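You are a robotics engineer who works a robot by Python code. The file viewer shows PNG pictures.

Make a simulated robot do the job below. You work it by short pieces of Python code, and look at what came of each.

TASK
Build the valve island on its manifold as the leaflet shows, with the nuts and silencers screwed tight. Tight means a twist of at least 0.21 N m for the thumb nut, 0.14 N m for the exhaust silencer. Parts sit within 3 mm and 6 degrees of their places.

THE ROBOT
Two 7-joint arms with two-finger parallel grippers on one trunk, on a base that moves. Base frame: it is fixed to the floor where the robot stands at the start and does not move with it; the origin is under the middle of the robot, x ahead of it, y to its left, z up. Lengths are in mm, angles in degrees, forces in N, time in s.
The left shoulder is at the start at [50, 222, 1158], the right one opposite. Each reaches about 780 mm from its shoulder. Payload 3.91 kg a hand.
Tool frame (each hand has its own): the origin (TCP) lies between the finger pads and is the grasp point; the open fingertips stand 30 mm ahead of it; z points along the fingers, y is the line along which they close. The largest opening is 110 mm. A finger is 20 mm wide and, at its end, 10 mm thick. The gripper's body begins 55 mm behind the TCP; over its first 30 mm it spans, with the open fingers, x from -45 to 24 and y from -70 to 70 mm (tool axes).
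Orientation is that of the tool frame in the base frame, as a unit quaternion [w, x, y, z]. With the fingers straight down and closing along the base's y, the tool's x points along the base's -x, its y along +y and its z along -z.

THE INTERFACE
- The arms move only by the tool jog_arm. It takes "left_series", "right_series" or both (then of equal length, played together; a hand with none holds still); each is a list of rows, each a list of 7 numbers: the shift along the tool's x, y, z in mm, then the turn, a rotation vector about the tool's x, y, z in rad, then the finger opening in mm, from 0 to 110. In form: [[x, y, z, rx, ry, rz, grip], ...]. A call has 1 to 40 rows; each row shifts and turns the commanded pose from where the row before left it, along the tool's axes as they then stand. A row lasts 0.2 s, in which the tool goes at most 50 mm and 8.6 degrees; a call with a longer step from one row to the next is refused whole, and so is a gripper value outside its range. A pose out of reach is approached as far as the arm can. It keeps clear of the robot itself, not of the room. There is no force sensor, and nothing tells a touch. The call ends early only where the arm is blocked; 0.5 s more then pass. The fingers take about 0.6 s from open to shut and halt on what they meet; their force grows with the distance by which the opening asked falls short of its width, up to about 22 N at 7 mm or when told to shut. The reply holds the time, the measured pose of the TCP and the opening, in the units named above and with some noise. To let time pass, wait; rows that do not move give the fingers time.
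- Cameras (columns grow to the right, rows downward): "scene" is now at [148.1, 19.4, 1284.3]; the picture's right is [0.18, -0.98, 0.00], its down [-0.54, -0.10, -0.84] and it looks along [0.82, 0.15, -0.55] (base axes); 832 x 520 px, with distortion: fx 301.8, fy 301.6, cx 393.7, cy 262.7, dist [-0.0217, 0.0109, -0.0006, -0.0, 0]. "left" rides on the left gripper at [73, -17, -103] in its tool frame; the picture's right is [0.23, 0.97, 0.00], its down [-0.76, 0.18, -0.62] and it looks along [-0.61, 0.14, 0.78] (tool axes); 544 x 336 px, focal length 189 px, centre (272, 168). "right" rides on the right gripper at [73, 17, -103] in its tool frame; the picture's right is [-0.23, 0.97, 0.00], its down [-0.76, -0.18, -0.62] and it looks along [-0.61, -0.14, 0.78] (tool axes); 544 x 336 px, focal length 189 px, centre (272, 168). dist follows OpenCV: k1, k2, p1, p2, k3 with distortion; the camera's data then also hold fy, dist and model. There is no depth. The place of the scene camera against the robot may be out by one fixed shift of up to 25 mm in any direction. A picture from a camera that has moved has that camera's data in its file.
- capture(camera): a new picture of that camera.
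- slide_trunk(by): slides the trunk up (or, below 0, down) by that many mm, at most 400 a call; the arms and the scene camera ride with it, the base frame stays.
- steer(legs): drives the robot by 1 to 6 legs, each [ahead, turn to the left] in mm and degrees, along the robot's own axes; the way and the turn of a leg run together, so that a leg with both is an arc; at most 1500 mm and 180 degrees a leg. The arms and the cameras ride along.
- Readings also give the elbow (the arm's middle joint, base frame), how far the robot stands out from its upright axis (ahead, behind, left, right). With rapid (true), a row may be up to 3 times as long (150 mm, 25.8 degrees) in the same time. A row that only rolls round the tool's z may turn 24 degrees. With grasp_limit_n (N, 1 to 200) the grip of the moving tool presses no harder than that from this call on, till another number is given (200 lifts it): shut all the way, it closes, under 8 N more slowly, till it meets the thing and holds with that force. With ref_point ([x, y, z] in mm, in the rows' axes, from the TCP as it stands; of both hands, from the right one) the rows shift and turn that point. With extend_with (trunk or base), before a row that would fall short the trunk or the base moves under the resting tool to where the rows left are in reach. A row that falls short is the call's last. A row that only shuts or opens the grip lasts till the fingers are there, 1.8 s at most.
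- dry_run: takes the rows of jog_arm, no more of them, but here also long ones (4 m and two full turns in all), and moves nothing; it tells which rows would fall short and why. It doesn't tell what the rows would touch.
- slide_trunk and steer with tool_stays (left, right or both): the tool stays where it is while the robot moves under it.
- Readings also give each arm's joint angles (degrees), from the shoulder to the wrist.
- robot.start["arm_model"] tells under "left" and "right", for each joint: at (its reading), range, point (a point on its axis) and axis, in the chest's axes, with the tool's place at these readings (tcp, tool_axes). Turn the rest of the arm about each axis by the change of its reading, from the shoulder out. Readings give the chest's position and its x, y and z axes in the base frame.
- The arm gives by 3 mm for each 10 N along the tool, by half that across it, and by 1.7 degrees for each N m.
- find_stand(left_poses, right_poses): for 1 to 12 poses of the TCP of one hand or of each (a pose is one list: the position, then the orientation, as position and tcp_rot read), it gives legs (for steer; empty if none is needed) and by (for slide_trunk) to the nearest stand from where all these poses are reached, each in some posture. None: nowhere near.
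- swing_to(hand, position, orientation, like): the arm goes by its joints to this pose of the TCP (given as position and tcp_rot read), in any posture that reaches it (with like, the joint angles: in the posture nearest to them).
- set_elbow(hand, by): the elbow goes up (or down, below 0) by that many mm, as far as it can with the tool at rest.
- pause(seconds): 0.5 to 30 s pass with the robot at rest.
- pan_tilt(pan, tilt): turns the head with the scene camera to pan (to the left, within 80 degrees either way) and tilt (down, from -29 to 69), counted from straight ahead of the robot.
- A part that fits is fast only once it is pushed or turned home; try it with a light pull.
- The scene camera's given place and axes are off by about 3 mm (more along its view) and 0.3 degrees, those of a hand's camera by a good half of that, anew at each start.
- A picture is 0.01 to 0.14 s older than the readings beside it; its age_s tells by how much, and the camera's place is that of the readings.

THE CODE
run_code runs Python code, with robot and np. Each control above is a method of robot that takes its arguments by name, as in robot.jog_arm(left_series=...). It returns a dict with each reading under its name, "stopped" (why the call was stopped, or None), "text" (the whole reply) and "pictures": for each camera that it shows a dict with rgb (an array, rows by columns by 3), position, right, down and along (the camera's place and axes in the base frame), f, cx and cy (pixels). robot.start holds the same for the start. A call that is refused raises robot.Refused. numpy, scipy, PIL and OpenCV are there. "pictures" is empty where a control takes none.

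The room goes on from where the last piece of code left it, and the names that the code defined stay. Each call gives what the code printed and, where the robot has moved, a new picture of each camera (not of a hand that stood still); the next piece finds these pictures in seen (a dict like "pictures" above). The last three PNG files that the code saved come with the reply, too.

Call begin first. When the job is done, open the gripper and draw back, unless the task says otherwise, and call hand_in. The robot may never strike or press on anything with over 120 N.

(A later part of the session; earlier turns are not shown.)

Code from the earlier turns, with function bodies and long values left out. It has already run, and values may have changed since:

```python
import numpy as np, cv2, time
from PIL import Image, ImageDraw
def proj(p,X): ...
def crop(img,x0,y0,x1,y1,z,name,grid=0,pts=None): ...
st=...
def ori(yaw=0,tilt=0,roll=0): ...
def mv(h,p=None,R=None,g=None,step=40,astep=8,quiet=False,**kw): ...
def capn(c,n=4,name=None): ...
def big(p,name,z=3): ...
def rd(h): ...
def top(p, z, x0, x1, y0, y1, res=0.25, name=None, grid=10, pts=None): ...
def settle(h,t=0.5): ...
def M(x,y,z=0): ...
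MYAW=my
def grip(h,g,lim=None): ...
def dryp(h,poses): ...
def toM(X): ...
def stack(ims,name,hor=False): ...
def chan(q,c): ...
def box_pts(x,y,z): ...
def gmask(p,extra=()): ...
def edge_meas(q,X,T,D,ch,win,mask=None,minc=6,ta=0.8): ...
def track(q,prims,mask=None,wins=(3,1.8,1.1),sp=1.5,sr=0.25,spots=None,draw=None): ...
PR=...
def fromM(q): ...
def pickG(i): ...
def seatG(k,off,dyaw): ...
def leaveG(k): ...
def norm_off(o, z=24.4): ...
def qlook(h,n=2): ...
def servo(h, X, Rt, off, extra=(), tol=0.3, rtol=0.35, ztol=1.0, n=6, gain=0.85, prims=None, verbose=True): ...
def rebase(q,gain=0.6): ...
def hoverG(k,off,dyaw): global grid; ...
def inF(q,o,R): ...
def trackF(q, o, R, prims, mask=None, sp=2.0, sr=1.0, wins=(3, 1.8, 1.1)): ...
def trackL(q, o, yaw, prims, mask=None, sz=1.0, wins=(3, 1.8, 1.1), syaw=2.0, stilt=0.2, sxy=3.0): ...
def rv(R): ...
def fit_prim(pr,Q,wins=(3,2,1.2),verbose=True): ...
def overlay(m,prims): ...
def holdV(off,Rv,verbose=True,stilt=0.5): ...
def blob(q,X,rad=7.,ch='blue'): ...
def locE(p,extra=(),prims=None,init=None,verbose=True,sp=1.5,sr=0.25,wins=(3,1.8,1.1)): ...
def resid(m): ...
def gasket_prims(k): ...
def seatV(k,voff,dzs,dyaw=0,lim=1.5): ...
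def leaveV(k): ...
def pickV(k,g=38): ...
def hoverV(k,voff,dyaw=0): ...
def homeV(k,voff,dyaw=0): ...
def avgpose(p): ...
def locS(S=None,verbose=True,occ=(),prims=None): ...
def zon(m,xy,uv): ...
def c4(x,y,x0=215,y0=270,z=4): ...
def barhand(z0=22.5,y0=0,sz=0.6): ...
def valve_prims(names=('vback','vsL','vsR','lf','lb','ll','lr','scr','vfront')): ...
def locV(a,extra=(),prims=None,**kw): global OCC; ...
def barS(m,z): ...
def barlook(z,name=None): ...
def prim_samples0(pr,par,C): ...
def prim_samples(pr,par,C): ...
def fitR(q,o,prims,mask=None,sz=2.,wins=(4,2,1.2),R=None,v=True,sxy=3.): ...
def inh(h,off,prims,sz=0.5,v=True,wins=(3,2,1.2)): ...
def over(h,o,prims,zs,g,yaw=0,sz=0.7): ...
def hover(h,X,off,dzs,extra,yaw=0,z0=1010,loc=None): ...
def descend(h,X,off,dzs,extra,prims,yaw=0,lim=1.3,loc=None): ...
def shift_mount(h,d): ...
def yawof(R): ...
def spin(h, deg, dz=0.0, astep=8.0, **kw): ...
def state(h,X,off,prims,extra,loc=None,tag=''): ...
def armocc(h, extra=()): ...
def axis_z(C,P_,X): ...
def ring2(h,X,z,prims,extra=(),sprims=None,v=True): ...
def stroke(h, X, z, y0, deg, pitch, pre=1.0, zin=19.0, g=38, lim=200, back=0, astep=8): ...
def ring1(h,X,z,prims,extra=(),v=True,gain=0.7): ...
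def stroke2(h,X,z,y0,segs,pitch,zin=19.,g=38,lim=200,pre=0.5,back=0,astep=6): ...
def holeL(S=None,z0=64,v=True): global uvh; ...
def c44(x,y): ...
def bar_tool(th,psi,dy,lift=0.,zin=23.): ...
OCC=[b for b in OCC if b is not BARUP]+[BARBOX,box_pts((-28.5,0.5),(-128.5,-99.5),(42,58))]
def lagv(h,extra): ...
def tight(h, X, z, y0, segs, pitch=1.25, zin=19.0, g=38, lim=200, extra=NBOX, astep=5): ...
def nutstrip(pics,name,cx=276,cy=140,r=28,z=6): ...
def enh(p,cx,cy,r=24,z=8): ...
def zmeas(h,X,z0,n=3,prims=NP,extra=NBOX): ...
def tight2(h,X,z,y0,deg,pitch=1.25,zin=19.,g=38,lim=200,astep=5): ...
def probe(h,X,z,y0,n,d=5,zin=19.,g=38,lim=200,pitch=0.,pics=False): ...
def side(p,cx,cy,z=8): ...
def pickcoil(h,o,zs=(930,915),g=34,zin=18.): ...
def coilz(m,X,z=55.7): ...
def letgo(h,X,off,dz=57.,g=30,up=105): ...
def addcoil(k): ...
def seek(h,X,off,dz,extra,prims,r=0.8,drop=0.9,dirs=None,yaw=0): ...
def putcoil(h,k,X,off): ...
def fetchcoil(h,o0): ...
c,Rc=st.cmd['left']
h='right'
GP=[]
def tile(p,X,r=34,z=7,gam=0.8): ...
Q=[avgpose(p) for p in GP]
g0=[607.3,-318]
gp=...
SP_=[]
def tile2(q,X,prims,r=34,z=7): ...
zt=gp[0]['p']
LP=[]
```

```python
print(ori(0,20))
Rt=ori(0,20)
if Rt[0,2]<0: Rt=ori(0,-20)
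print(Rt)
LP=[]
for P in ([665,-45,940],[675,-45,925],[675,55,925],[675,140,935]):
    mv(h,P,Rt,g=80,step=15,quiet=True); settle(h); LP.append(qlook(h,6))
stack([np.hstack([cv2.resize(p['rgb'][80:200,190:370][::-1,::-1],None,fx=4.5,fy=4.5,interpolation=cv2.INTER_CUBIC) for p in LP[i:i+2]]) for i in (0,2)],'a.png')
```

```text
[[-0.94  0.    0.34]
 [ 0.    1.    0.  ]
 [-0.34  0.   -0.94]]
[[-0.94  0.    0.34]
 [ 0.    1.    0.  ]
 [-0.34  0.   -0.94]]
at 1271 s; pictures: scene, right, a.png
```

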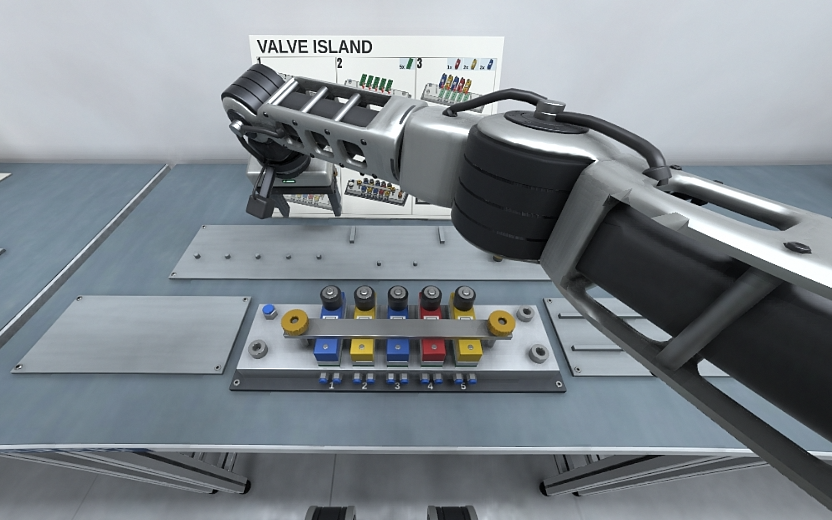

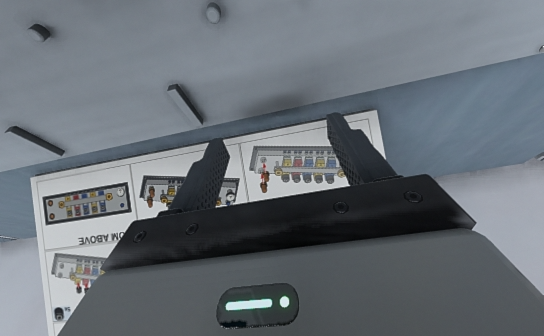

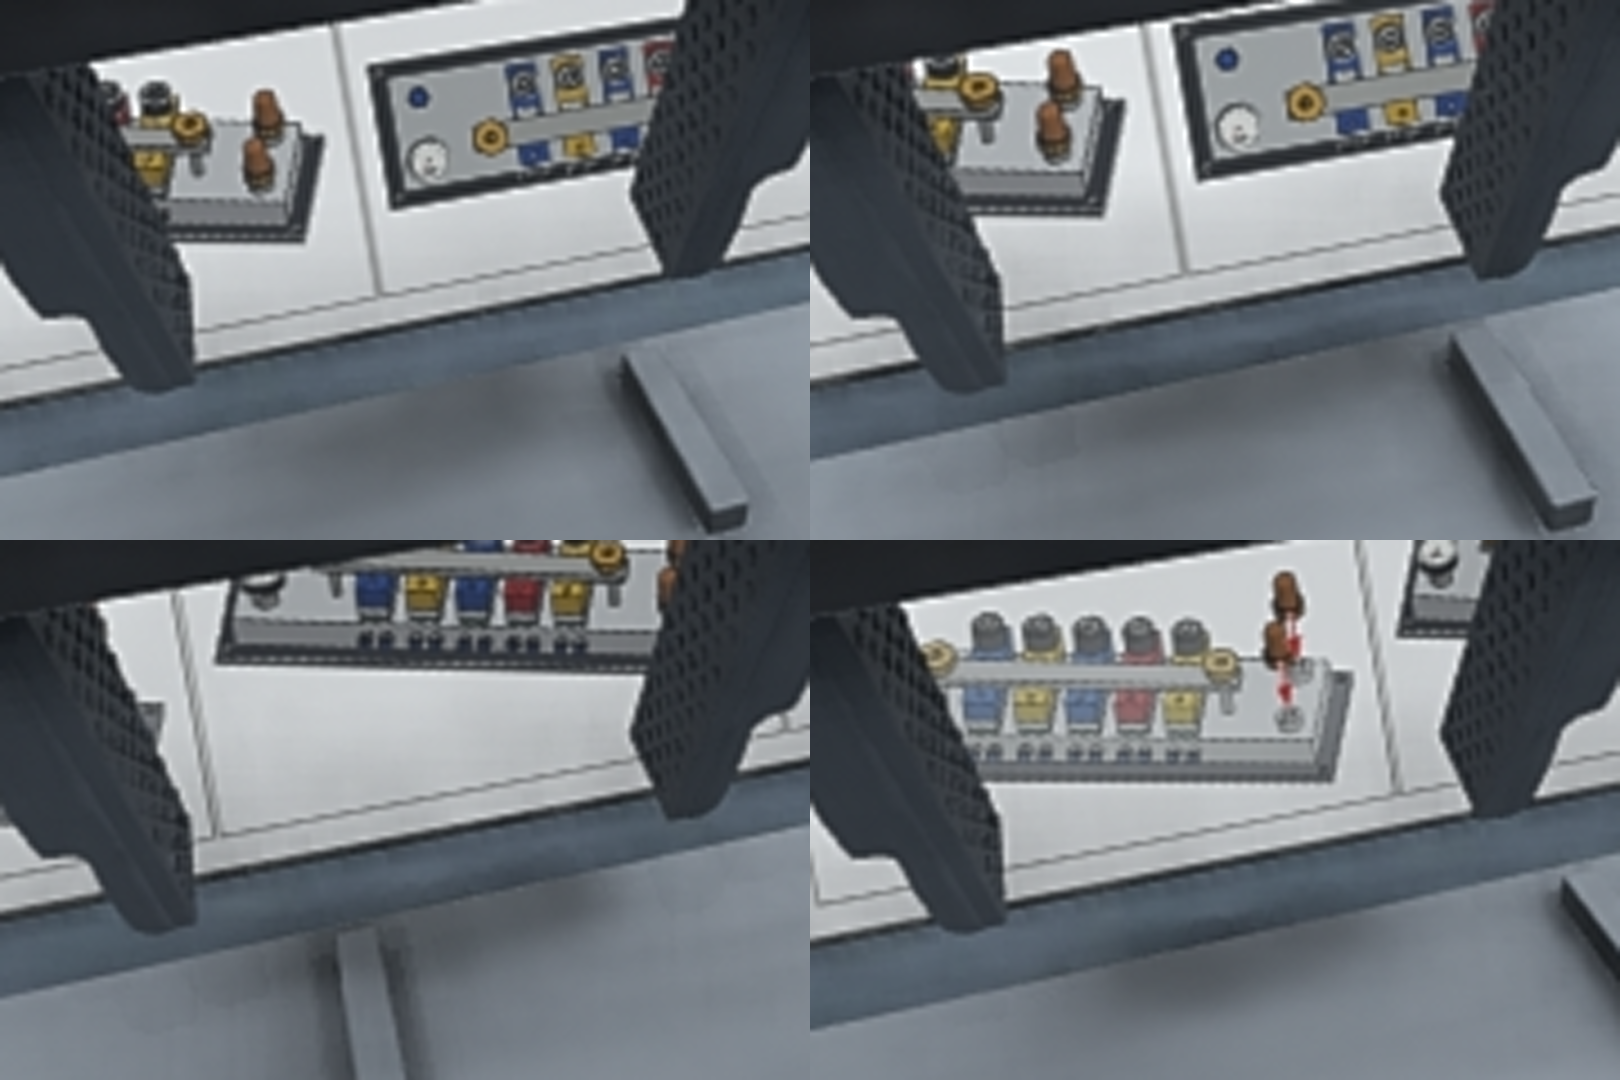

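```python
mv(h,[630,140,990],ori(0,20),step=20,quiet=True)
mv(h,[600,-20,1010],ori(0),g=50,step=35,quiet=True)
mv(h,[606.7,-318.7,1000],ori(0),step=40,quiet=True)
GPR=[dict(name='dial',k='circ',p=[0,0,0,15.3],s=-1,n=30,minc=8),dict(name='far',k='arc',p=[0,0,-0.2,17.43],c=180,w_=65,n=16,s=1,minc=5),dict(name='bot',k='arc',p=[0,0,-15.3,17.45],c=0,w_=60,n=16,s=1,minc=5)]
GBOX=[np.array([[x,y,z] for x in(-19,19) for y in(-19,19) for z in(15,34)],float),np.array([[x,y,z] for x in(-9,9) for y in(-9,9) for z in(30,58)],float)]
o=over(h,[606.7,-318.7,904.1],GPR,(965,945,932),50,sz=0.5)
mv(h,[o[0],o[1],o[2]+17],ori(0),step=4,quiet=True); settle(h)
o1,m,a=inh(h,[0,0,17],GPR,sz=0.7)
if abs(o1[0])>0.6 or abs(o1[1])>0.6:
    c,Rc=st.cmd[h]; mv(h,c+Rc@[o1[0],o1[1],0],Rc,step=2,quiet=True); settle(h); o1,m,a=inh(h,[0,0,17],GPR,sz=0.7)
grip(h,0,200); settle(h); o2,m,a=inh(h,[o1[0],0,o1[2]],GPR,sz=0.5)
c,Rc=st.cmd[h]
for dz in (2,5,10,20,30):
    mv(h,c+[0,0,dz],Rc,step=2,quiet=True); settle(h); off,m,a=inh(h,o2,GPR,sz=0.5); print(dz,a['tcp']-a['cmd'][0])
crop(a,235,95,315,175,10,'a.png',pts=overlay(m,GPR))
S=capn('scene',4); crop(S,540,205,640,285,10,'b.png')
```

```text
ring [ 606.78 -318.99  903.65] 62 0.10 [0.15 0.08 0.33]
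  meas-cmd [0.49 0.47 0.1 ]
ring [ 606.91 -319.21  903.08] 62 0.14 [0.15 0.08 0.29]
  meas-cmd [0.57 0.6  0.  ]
ring [ 607.21 -319.5   902.72] 62 0.14 [0.15 0.08 0.27]
  meas-cmd [1.08 0.52 0.4 ]
 in hand [ 0.56 -0.17 17.08] 62 0.18 [0.15 0.07 0.26]
 grip right 0 -> 34.9
 in hand [ 0.53 -0.11 17.04] 62 0.19 [0.14 0.07 0.24]
 in hand [ 0.53 -0.12 17.04] 62 0.19 [0.14 0.07 0.24]
2 [ 0.95  0.35 -0.12]
 in hand [ 0.55 -0.11 17.02] 60 0.19 [0.15 0.07 0.24]
5 [ 0.87  1.1  -0.12]
 in hand [ 0.47 -0.12 17.1 ] 62 0.19 [0.15 0.07 0.24]
10 [-0.8   0.78 -0.32]
 in hand [ 0.55 -0.09 17.04] 62 0.19 [0.14 0.07 0.24]
20 [0.3  0.96 0.88]
 in hand [ 0.54 -0.1  17.06] 60 0.20 [0.15 0.07 0.24]
30 [ 1.13  0.6  -0.32]
at 1290 s; pictures: scene, right, a.png, b.png
```

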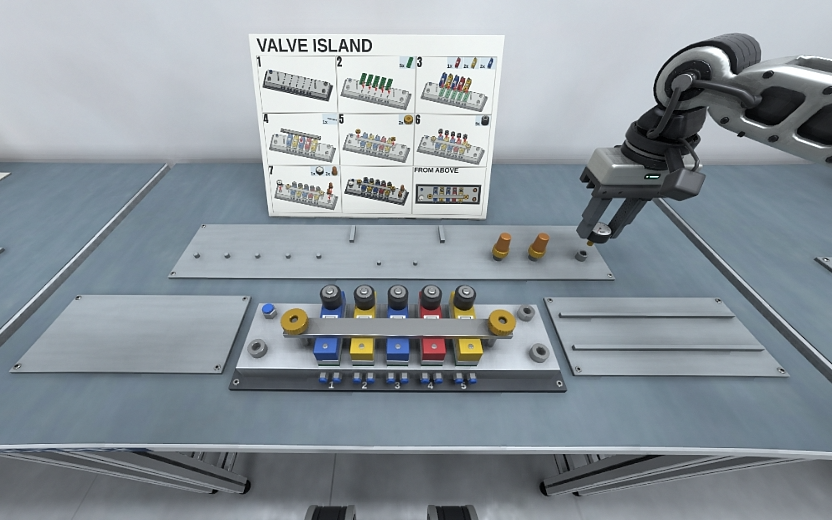

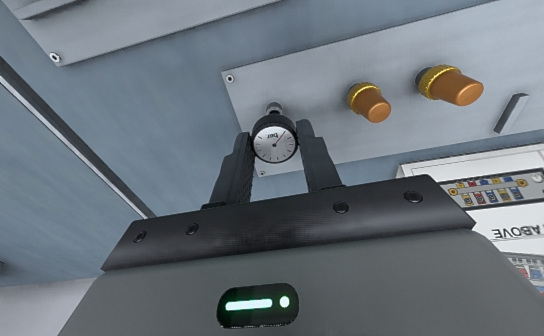

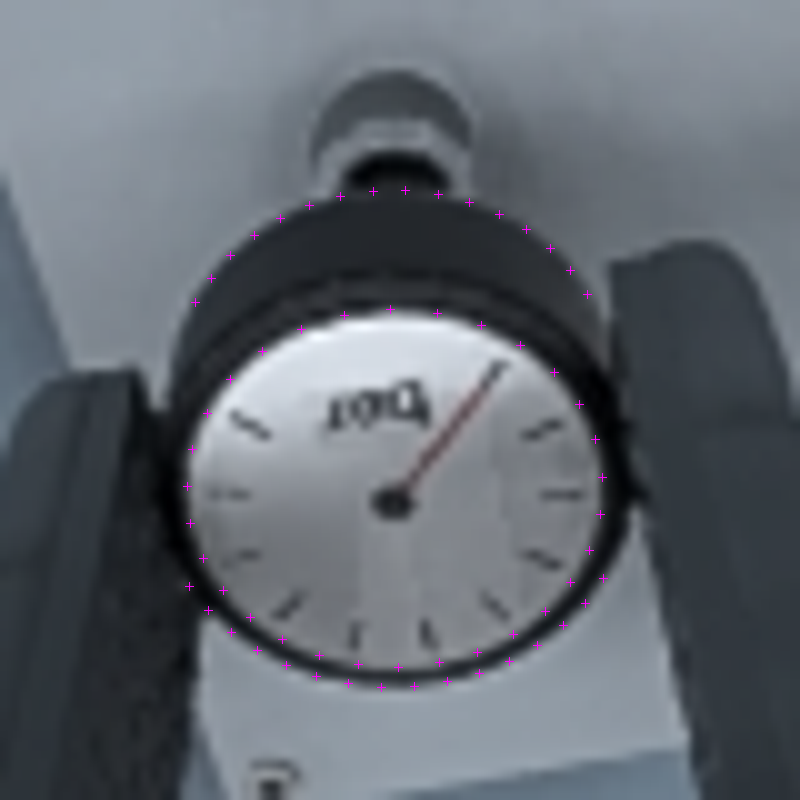

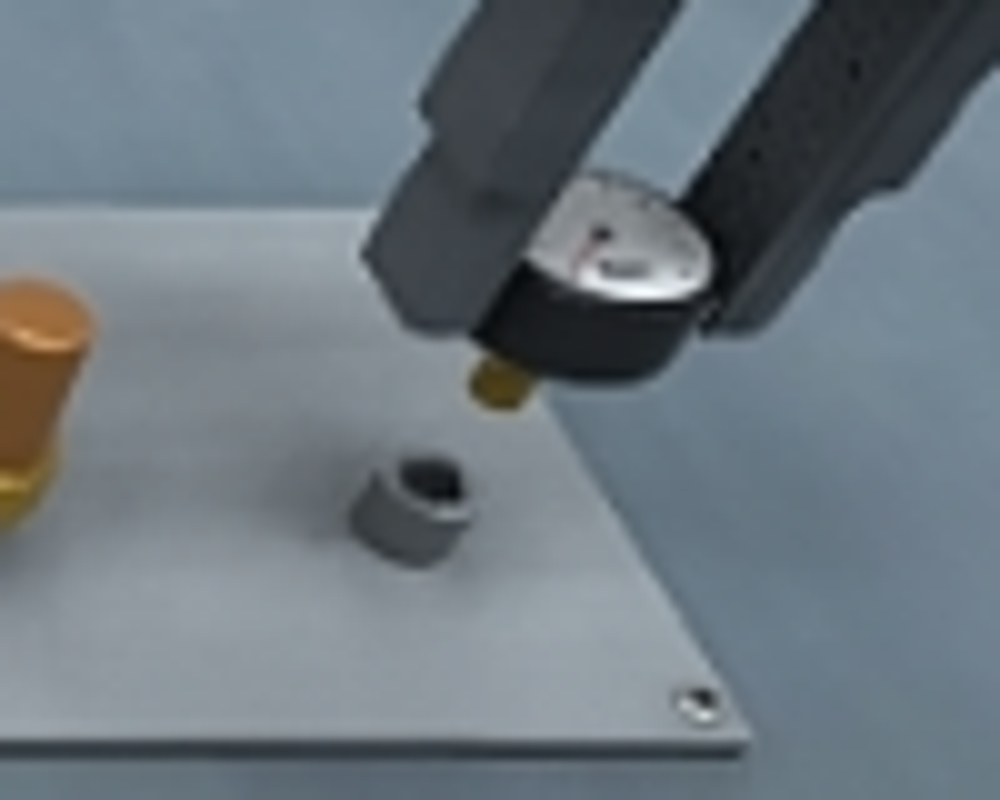

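```python
c,Rc=st.cmd[h]; mv(h,[c[0],c[1],1040],Rc,step=25,quiet=True)
mv(h,[520,-60,1040],ori(MYAW),step=35,quiet=True)
XG=(-24,168)
q=hover(h,XG,off,[95,75,62,62],GBOX,z0=1040)
print([ (p['name'],np.round(p['p'],2)) for p in PR if p['k'] in('circ','arc','cyl')])
big(q,'a.png',2)
S=capn('scene',4); crop(S,200,280,330,390,9,'b.png')
```

```text
95 part [ 0.59  0.58 93.71] rot [-0.35  0.15  0.15] n 241 mad 0.11 sd [0.36 0.15 0.51]
75 part [-0.43  0.45 75.09] rot [-0.04  0.11  0.15] n 216 mad 0.13 sd [0.35 0.15 0.53]
62 part [-0.73  0.59 62.57] rot [0.09 0.12 0.18] n 177 mad 0.10 sd [0.34 0.17 0.51]
62 part [ 0.44  0.56 62.52] rot [ 0.12  0.19 -0.33] n 179 mad 0.10 sd [0.32 0.17 0.5 ]
[('cap', array([ 27.8 , 167.92,  15.06,   6.75])), ('gaugeH', array([-24.05, 167.88,  11.41,   4.63])), ('exF', array([ -27.82, -167.94,   11.65,    4.93])), ('exB', array([  28.01, -168.03,   11.65,    4.83])), ('studL', array([-14.06, 113.96,   3.62])), ('studR', array([ -13.95, -113.98,    3.58])), ('bossG', array([-24.03, 168.01,   9.96])), ('bossF', array([ -27.88, -168.05,    9.92])), ('bossB', array([  28.07, -167.95,    9.95])), ('scr-1-1', array([ -51.84, -197.1 ,  -26.44,    3.56])), ('scr-11', array([-52.16, 197.23, -26.16,   3.73])), ('scr1-1', array([  52.14, -196.25,  -24.97,    3.74])), ('scr11', array([ 51.95, 195.83, -25.08,   3.72]))]
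at 1302 s; pictures: scene, right, a.png, b.png
```

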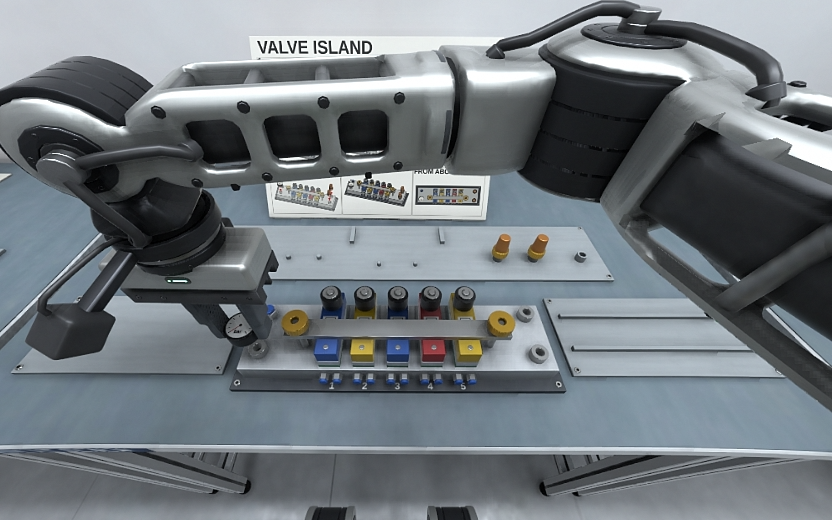

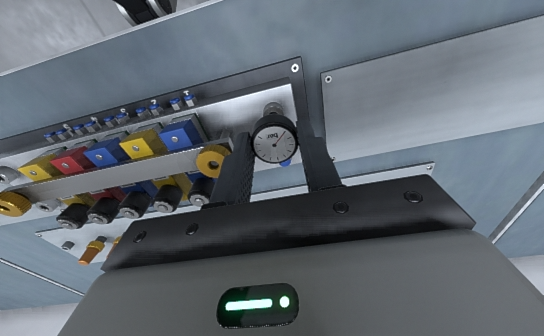

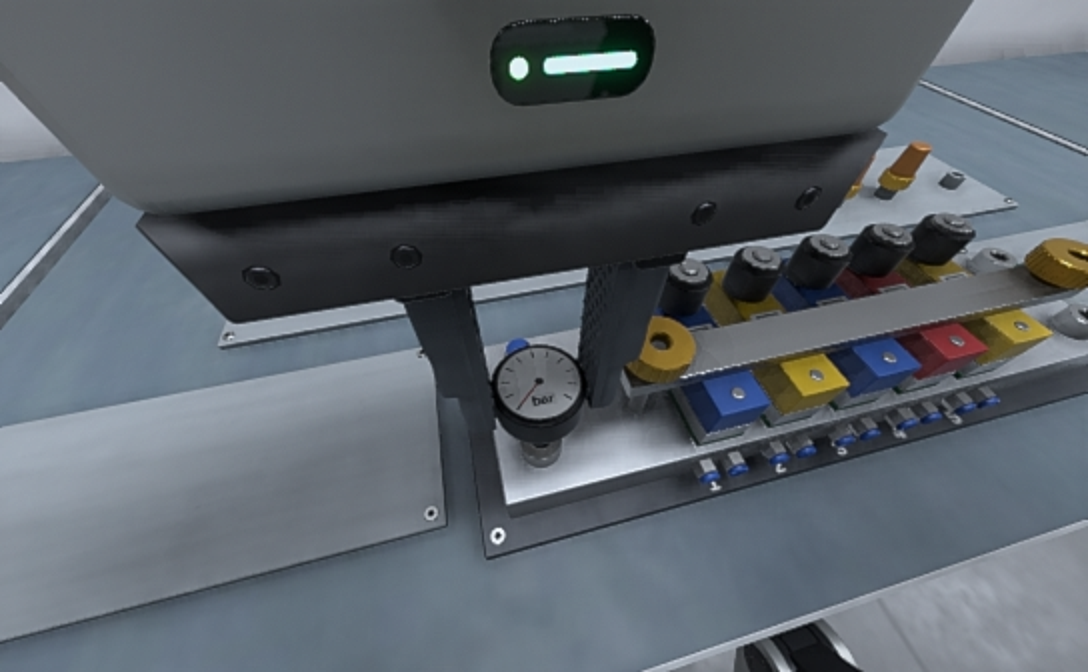

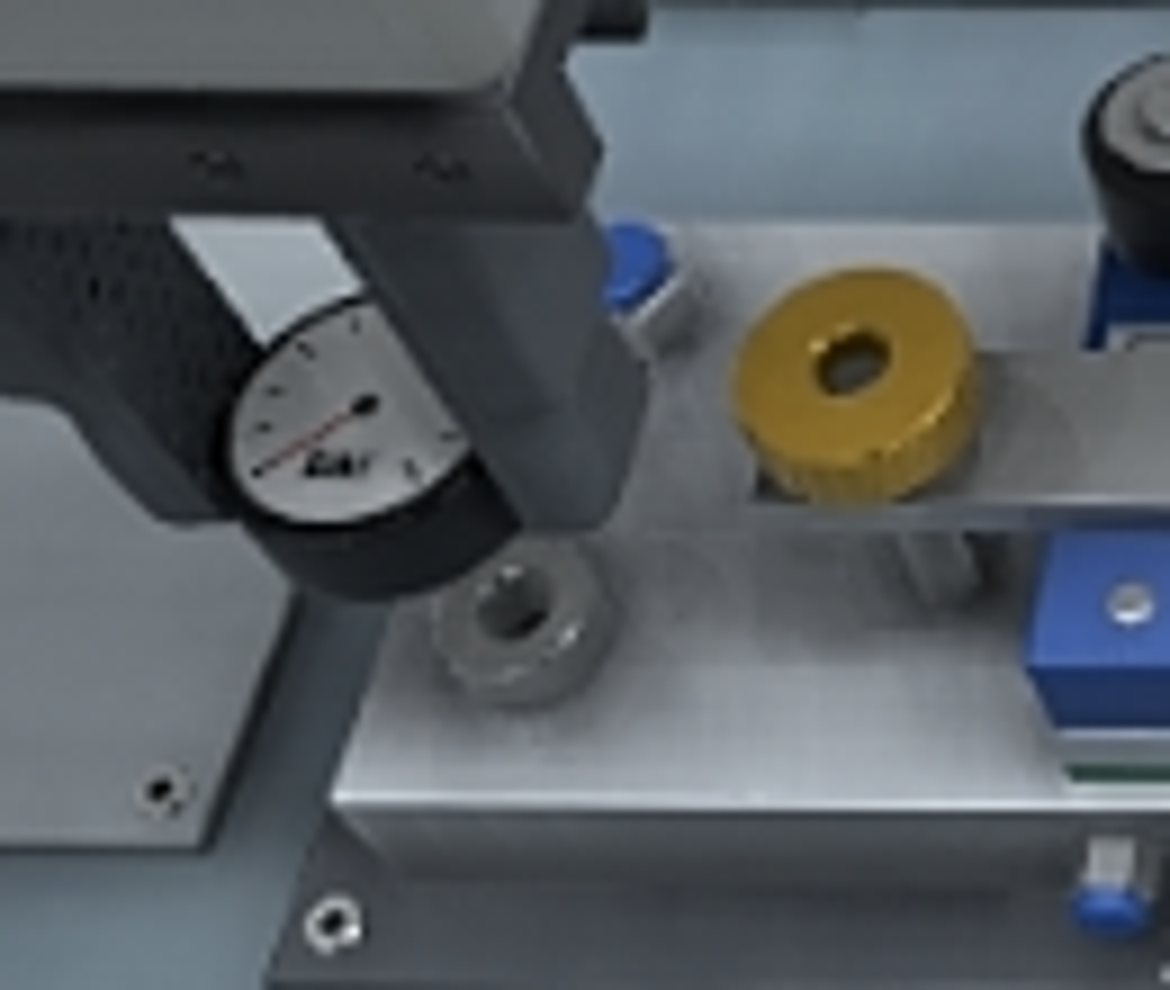

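```python
X=(-23.8,168)
q=hover(h,X,off,[55,53,52],GBOX,z0=None)
q=descend(h,X,off,[50.5,49,47.5,46,44,42,40,38.5,37,35.5],GBOX,GPR,lim=1.6)
big(q,'a.png',2)
```

```text
55 part [-0.79  0.45 55.04] rot [ 0.12 -0.38  0.18] n 168 mad 0.10 sd [0.32 0.17 0.49]
53 part [ 0.49 -0.3  52.7 ] rot [-0.06  0.11 -0.15] n 174 mad 0.13 sd [0.27 0.17 0.32]
52 part [ 0.47 -0.21 51.59] rot [-0.07  0.1  -0.15] n 175 mad 0.11 sd [0.25 0.17 0.28]
50.5 true-cmd [-0.48 -0.02  0.04] meas-cmd [-1.07 -0.46 -0.4 ] in hand [ 0.46 -0.09 17.15] part [-0.44 -0.04 50.45]
49 true-cmd [-0.47 -0.29  0.28] meas-cmd [-0.27  0.13  1.2 ] in hand [ 0.49 -0.09 17.12] part [-0.46 -0.3  49.22]
47.5 true-cmd [ 0.51 -0.4   0.77] meas-cmd [-0.36  0.16  1.2 ] in hand [ 0.44 -0.1  17.18] part [ 0.58 -0.39 48.15]
46 true-cmd [ 0.56 -0.56  1.1 ] meas-cmd [-1.05 -0.37  0.5 ] in hand [ 0.45 -0.11 17.17] part [ 0.62 -0.56 47.  ]
44 true-cmd [ 0.35 -0.5   1.07] meas-cmd [-1.44  0.07  0.9 ] in hand [ 0.4  -0.14 17.16] part [ 0.45 -0.51 44.98]
42 true-cmd [ 0.16 -0.4   0.69] meas-cmd [-0.32  0.98  0.7 ] in hand [ 0.41 -0.14 17.16] part [ 0.26 -0.42 42.6 ]
40 true-cmd [ 0.15 -0.31  0.82] meas-cmd [-0.03 -0.47  2.  ] in hand [ 0.39 -0.15 17.17] part [ 0.28 -0.33 40.71]
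38.5 true-cmd [ 0.16 -0.08  1.15] meas-cmd [-1.35 -0.69  2.  ] in hand [ 0.39 -0.16 17.17] part [ 0.28 -0.17 39.54]
37 true-cmd [ 0.2  -0.33  0.39] meas-cmd [-0.75  0.27  0.4 ] in hand [ 0.44 -0.14 17.12] part [ 0.27 -0.34 37.33]
35.5 true-cmd [0.22 0.07 0.68] meas-cmd [-0.75  0.27  0.9 ] in hand [ 0.44 -0.14 17.1 ] part [ 0.28  0.01 36.14]
at 1317 s; pictures: scene, right, a.png
```

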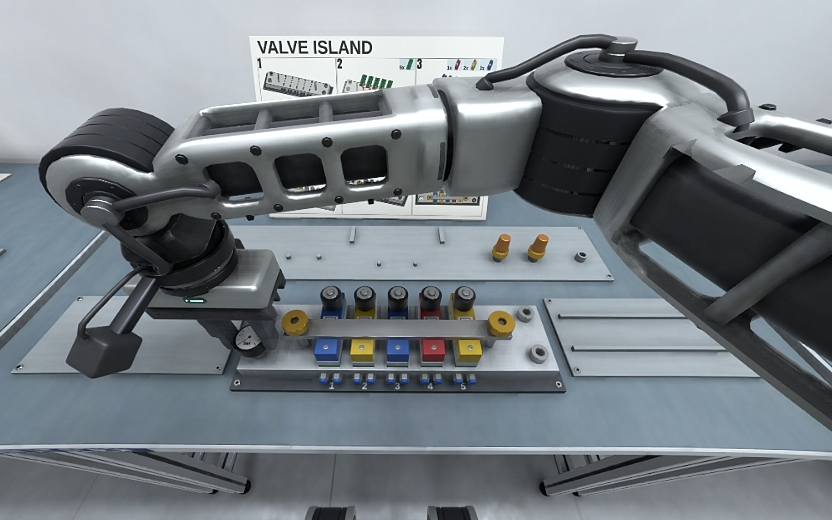

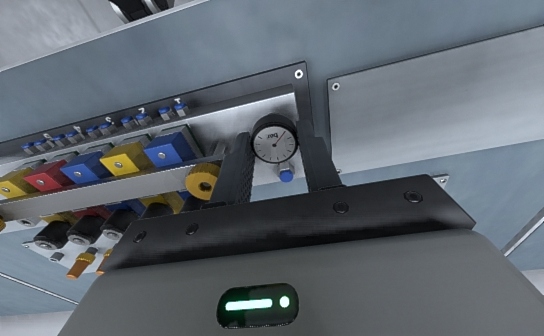

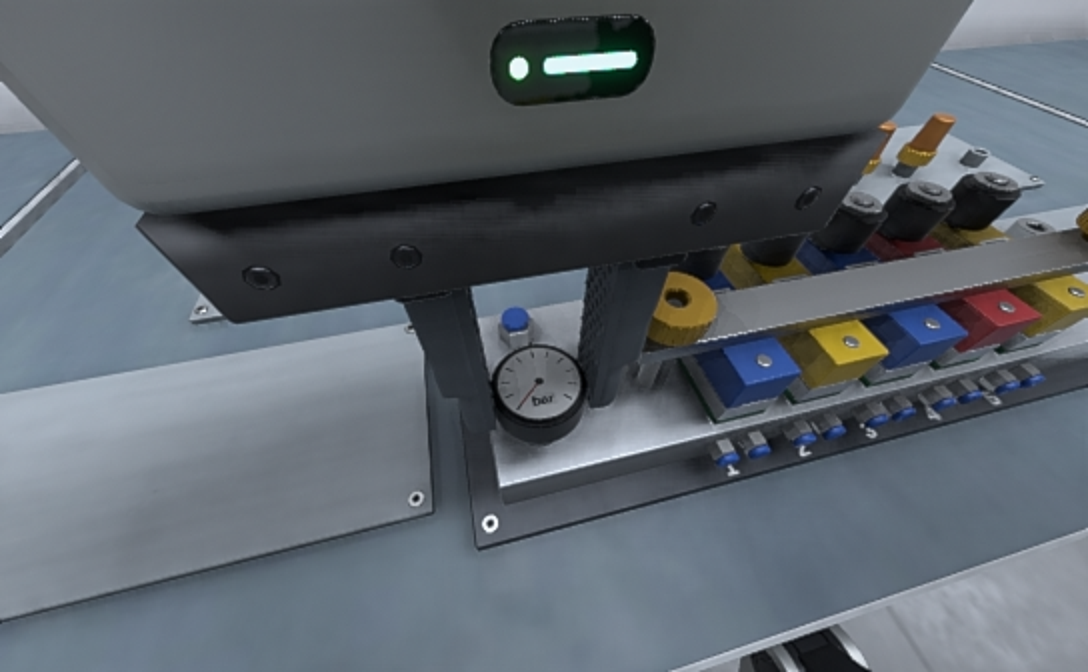

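```python
X=(-23.6,167.8)
q=descend(h,X,off,[34,32.5,31,29.5,28,26.5,25],GBOX,GPR,lim=2.2)
big(q,'a.png',2)
```

```text
34 true-cmd [0.22 0.1  1.76] meas-cmd [-0.71  0.2   1.9 ] in hand [ 0.48 -0.12 17.08] part [ 0.17  0.1  35.75]
32.5 true-cmd [-0.22  0.43  3.4 ] meas-cmd [-1.11  0.63  3.6 ] in hand [ 0.46 -0.13 17.07] part [-0.2   0.34 35.9 ]
stalled
at 1319 s; pictures: scene, a.png
```

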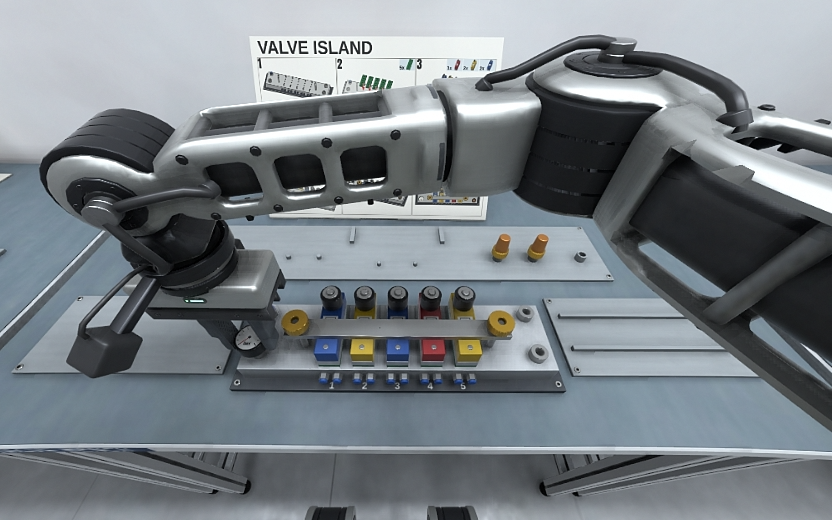

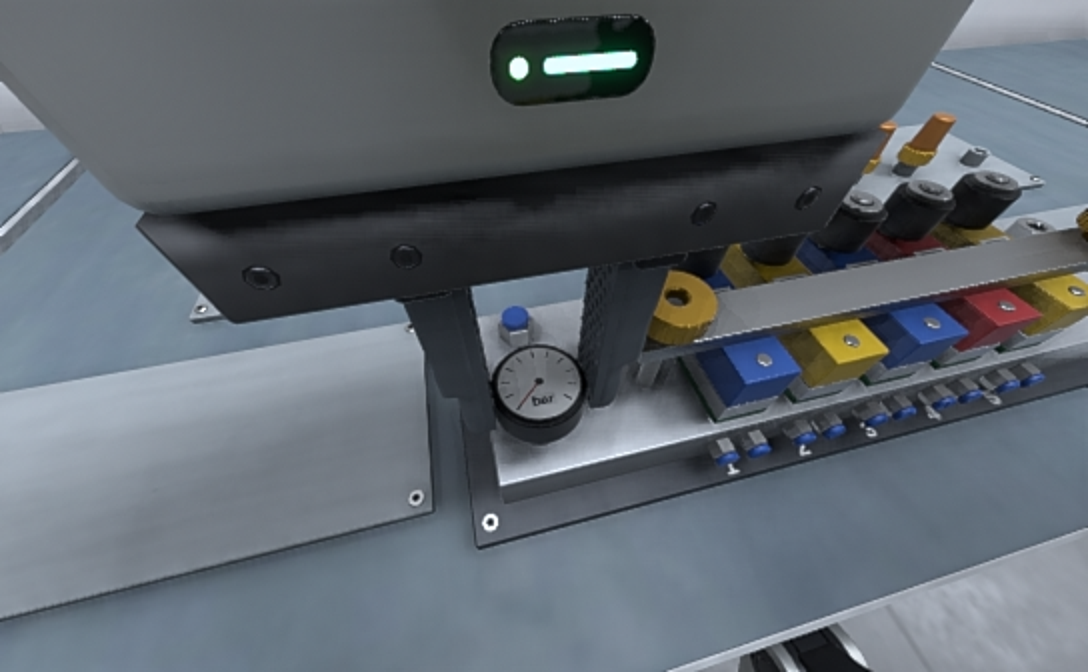

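```python
q=descend(h,X,off,[31,29.5,28,27],GBOX,GPR,lim=12)
q=descend(h,X,off,[31,34.5,35.8,36.6,37.4,38.2],GBOX,GPR,lim=12)
```

```text
31 true-cmd [-0.21  0.49  4.79] meas-cmd [-1.11  0.63  5.1 ] in hand [ 0.43 -0.13 17.1 ] part [-0.16  0.39 35.74]
29.5 true-cmd [-0.21  0.26  6.31] meas-cmd [-1.11  0.63  6.6 ] in hand [ 0.47 -0.12 17.06] part [-0.19  0.22 35.8 ]
28 true-cmd [-0.2   0.3   7.75] meas-cmd [-1.11  0.63  8.1 ] in hand [ 0.43 -0.14 17.11] part [-0.14  0.23 35.7 ]
27 true-cmd [-0.22  0.17  8.72] meas-cmd [-1.11  0.63  9.1 ] in hand [ 0.44 -0.15 17.1 ] part [-0.16  0.11 35.69]
31 true-cmd [-0.23  0.43  4.79] meas-cmd [-1.11  0.63  5.1 ] in hand [ 0.44 -0.13 17.1 ] part [-0.17  0.37 35.75]
34.5 true-cmd [-0.17  0.39  1.45] meas-cmd [-1.11  0.63  1.6 ] in hand [ 0.43 -0.13 17.1 ] part [-0.14  0.33 35.91]
35.8 true-cmd [-0.16  0.41  0.19] meas-cmd [-1.11  0.63  0.3 ] in hand [ 0.45 -0.15 17.08] part [-0.15  0.32 35.97]
36.6 true-cmd [-0.18  0.49 -0.58] meas-cmd [-1.11  0.63 -0.5 ] in hand [ 0.46 -0.14 17.07] part [-0.18  0.4  36.01]
37.4 true-cmd [-0.16  0.46 -1.38] meas-cmd [-1.11  0.63 -1.3 ] in hand [ 0.44 -0.15 17.08] part [-0.16  0.38 35.99]
38.2 true-cmd [0.01 0.32 1.88] meas-cmd [-1.48  0.43  1.7 ] in hand [ 0.43 -0.14 17.12] part [ 0.08  0.25 40.02]
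at 1330 s; pictures: scene, right
```

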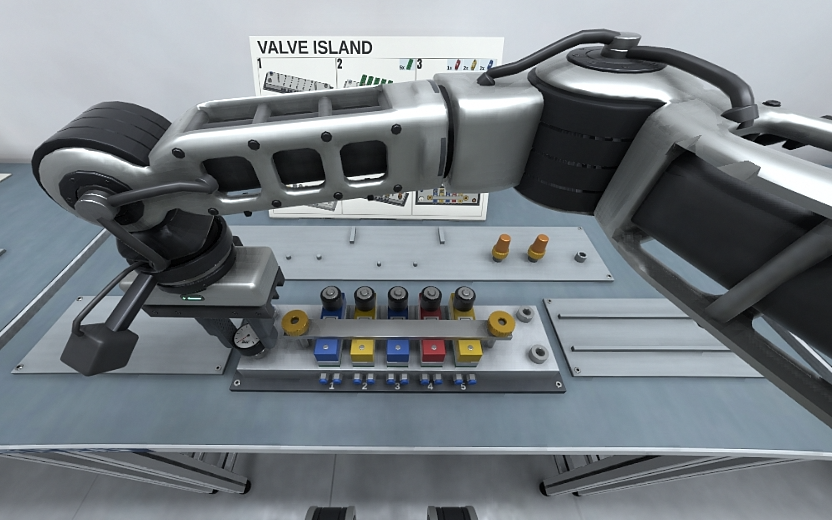

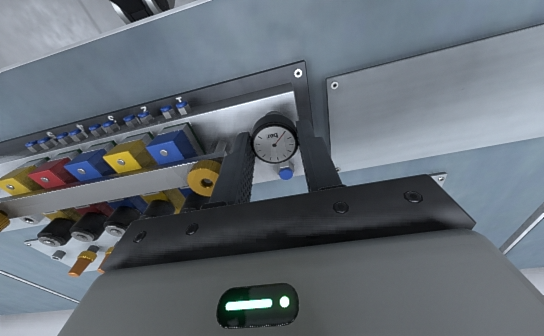

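```python
X=(-23.8,168.1)
q=descend(h,X,off,[37.5,36.5,35.5,33,30,27.5,31,35.3],GBOX,GPR,lim=12)
grip(h,42,200); settle(h)
q,o,a=state(h,X,off,GPR,GBOX,tag='open')
grip(h,0,2); settle(h)
q,o,a=state(h,X,off,GPR,GBOX,tag='weak grip')
Rt=ori(MYAW)
for dz in (38,40.5):
    mv(h,M(X[0],X[1],dz)-Rt@off,Rt,step=1,quiet=True)
    q,o,a=state(h,X,o,GPR,GBOX,tag='pull %.1f'%dz)
```

```text
37.5 true-cmd [0.14 0.37 1.28] meas-cmd [-0.38 -0.36  1.9 ] in hand [ 0.43 -0.14 17.12] part [ 0.2   0.28 38.73]
36.5 true-cmd [0.19 0.52 1.62] meas-cmd [-0.64  0.87  1.6 ] in hand [ 0.45 -0.14 17.1 ] part [ 0.24  0.41 38.08]
35.5 true-cmd [0.22 0.23 1.55] meas-cmd [-1.15 -0.12  1.3 ] in hand [ 0.5  -0.12 17.04] part [ 0.21  0.18 37.07]
33 true-cmd [0.27 0.21 2.6 ] meas-cmd [ 0.63 -0.46  3.1 ] in hand [ 0.5  -0.12 16.99] part [ 0.25  0.15 35.66]
30 true-cmd [0.01 0.04 5.77] meas-cmd [ 0.34 -0.37  6.4 ] in hand [ 0.45 -0.15 17.05] part [ 0.04 -0.04 35.78]
27.5 true-cmd [0.   0.01 8.14] meas-cmd [ 0.34 -0.37  8.9 ] in hand [ 0.48 -0.13 17.04] part [ 0.03 -0.05 35.66]
31 true-cmd [-0.01  0.01  4.74] meas-cmd [ 0.31 -0.46  5.4 ] in hand [ 0.47 -0.13 17.04] part [ 0.02 -0.03 35.76]
35.3 true-cmd [-0.04  0.13  0.64] meas-cmd [ 0.31 -0.46  1.1 ] in hand [ 0.43 -0.13 17.09] part [ 0.02  0.09 35.91]
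 grip right 42 -> 41.8
open yaw -1 j7 -80 w 41.8 true-cmd [-0.07  0.28  1.85] [-0.02  0.15 -0.16] meas-cmd [-0.84  1.25  1.8 ] in hand [ 0.67 -0.07 17.75] part [-0.24  0.31 36.46] n 172 sdz 0.24
 grip right 0 -> 35.6
weak grip yaw -1 j7 -80 w 35.6 true-cmd [-0.09  0.26  1.88] [ 0.03  0.16 -0.15] meas-cmd [-0.87  1.15  1.8 ] in hand [ 0.64 -0.09 17.76] part [-0.24  0.28 36.48] n 170 sdz 0.25
pull 38.0 yaw -1 j7 -80 w 35.6 true-cmd [-0.07  0.32  1.28] [ 0.06  0.13 -0.15] meas-cmd [-1.78 -0.14  1.8 ] in hand [ 0.99 -0.01 19.33] part [-0.57  0.44 37.01] n 168 sdz 0.25
pull 40.5 yaw -1 j7 -80 w 35.6 true-cmd [ 0.12 -0.06  0.54] [ 0.09  0.15 -0.15] meas-cmd [ 0.18 -0.22 -0.3 ] in hand [ 1.23  0.04 20.91] part [-0.62  0.12 37.2 ] n 170 sdz 0.25
at 1347 s; pictures: scene
```

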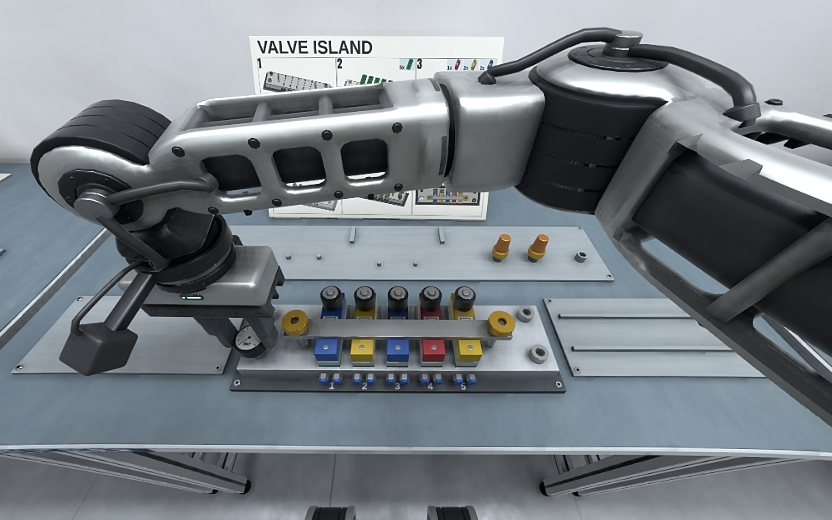

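```python
grip(h,42,200); mv(h,M(X[0],X[1],35.5)-Rt@off,Rt,step=2,quiet=True); settle(h)
grip(h,0,200); settle(h); o,m,a=inh(h,[0.5,-0.1,17.3],GPR)
q=descend(h,X,off,[32,28.5,32,35.3],GBOX,GPR,lim=12)
grip(h,42,200)
mv(h,M(X[0],X[1],55)-Rt@off,Rt,step=5,quiet=True); mv(h,M(X[0],X[1],90)-Rt@off,Rt,step=12,quiet=True); settle(h)
OCC.append(np.array([[XG[0]+x,XG[1]+y,z] for x in(-16,16) for y in(-16,16) for z in(19,37)],float))
a=qlook(h,4); q=locE(a,verbose=True); m=q['M']; m['_ch']={}
o1,m1=fitR(m,[*XG,36],GPR,None,sz=1.5,sxy=1.5); print(axis_z(m['position'],o1,XG))
top(m,o1[2],o1[0]-22,o1[0]+22,o1[1]-22,o1[1]+22,0.06,'b.png',pts=[o1[:2]])
```

```text
grip right 42 -> 41.7
 grip right 0 -> 34.4
 in hand [ 1.14  0.   18.22] 62 0.24 [0.15 0.08 0.26]
32 true-cmd [ 0.23 -0.29  5.61] meas-cmd [ 0.28 -0.24  5.5 ] in hand [ 1.17 -0.01 18.14] part [-0.43 -0.12 36.53]
28.5 true-cmd [ 0.2  -0.34  8.98] meas-cmd [ 0.28 -0.24  9.  ] in hand [ 1.18 -0.01 18.12] part [-0.45 -0.17 36.41]
32 true-cmd [ 0.27 -0.4   5.6 ] meas-cmd [ 0.28 -0.24  5.5 ] in hand [ 1.17 -0.01 18.14] part [-0.39 -0.22 36.53]
35.3 true-cmd [ 0.27 -0.45  2.38] meas-cmd [ 0.28 -0.24  2.2 ] in hand [ 1.17 -0.01 18.12] part [-0.4  -0.26 36.62]
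 grip right 42 -> 41.7
locE n 247 2 mad 0.12 sd [0.33 0.14 0.32] true [ 428.34  160.31 1004.38] -cmd [ 0.5  -0.38  1.38] [ 0.04  0.14 -0.17]
ring [-24.19 168.13  36.77] 62 0.11 [0.18 0.08 0.45]
(np.float64(36.26629776280535), np.float64(0.09067994102463785))
at 1359 s; pictures: scene, right, b.png
```

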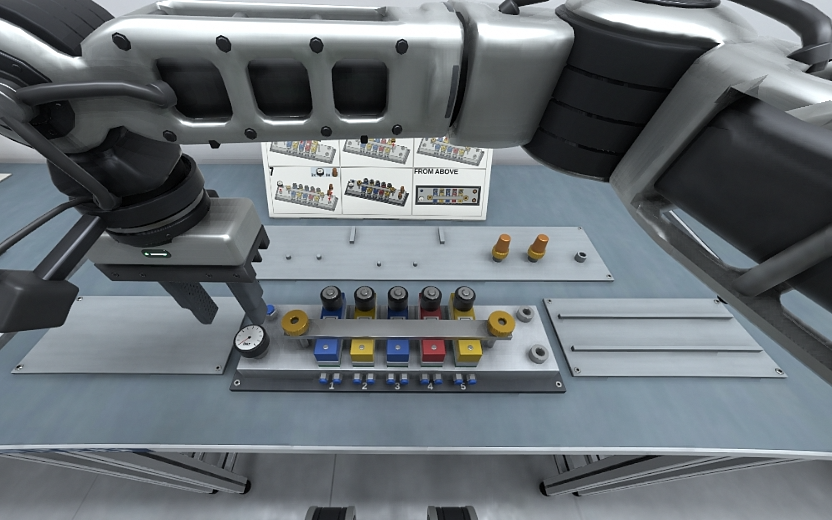

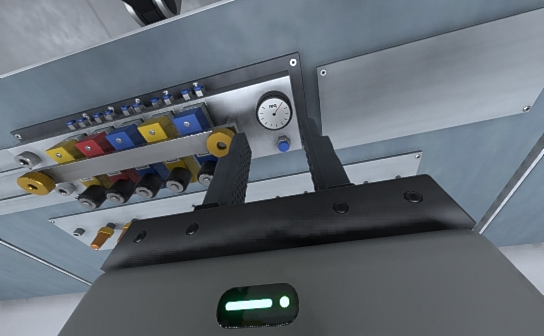

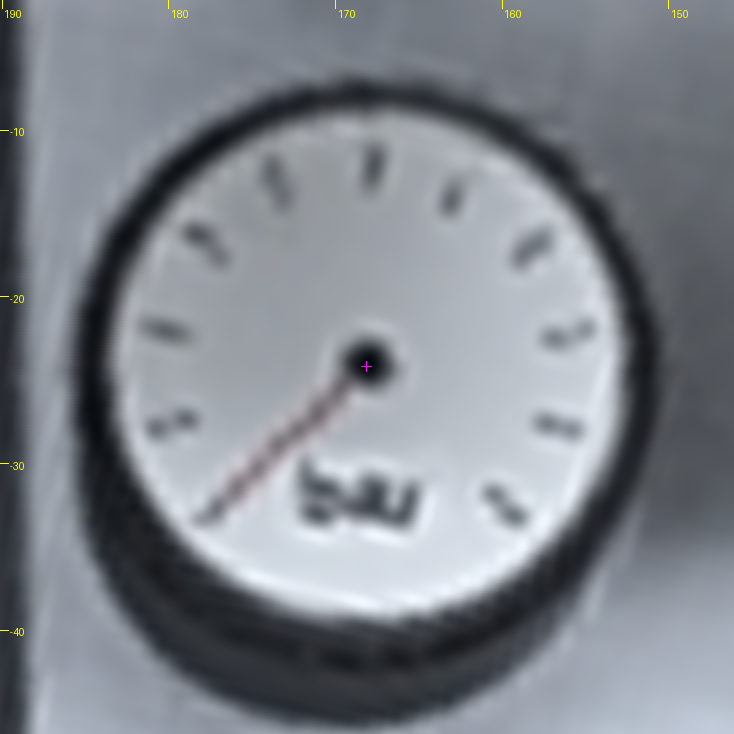

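```python
c,Rc=st.cmd[h]; mv(h,[c[0],c[1],1030],ori(0),step=20,quiet=True)
mv(h,[520,-80,1030],ori(0),g=40,step=35,quiet=True)
mv(h,[608.2,-179,1000],ori(0),step=35,quiet=True)
SQ=[]
for P in ([608.2,-179,975],[580,-179,955],[608.2,-179,955],[608.2,-179,935]):
    mv(h,P,ori(0),g=44,step=12,quiet=True); settle(h); SQ.append(qlook(h,5))
Q=[avgpose(p) for p in SQ]
for q,p in zip(Q,SQ): q['_ch']={}; q['mask']=gmask(p)
s0=[608.2,-179]
sp=[dict(name='top',k='arc',p=[*s0,916.5,8.1],c=180,w_=85,n=16,s=-1,ch='sat',minc=3,sg=[2,2,1,1]),dict(name='cbot',k='arc',p=[*s0,879.3,11.7],c=0,w_=75,n=20,s=-1,ch='yellow',minc=3,sg=[2,2,1,1])]
for pr in sp: fit_prim(pr,Q,wins=(3,2,1.2))
stack([np.hstack([tile2(q,[*s0,897],sp,r=34,z=6) for q in Q])],'a.png')
stack([np.hstack([tile(p,[*s0,897],r=34,z=6) for p in SQ])],'b.png')
```

```text
top [ 609.02 -178.41  914.78    7.75] n 64 views 4 mad 0.244
cbot [ 607.91 -178.32  878.16   11.1 ] n 60 views 4 mad 0.265
at 1369 s; pictures: scene, right, t.png, a.png, b.png
```

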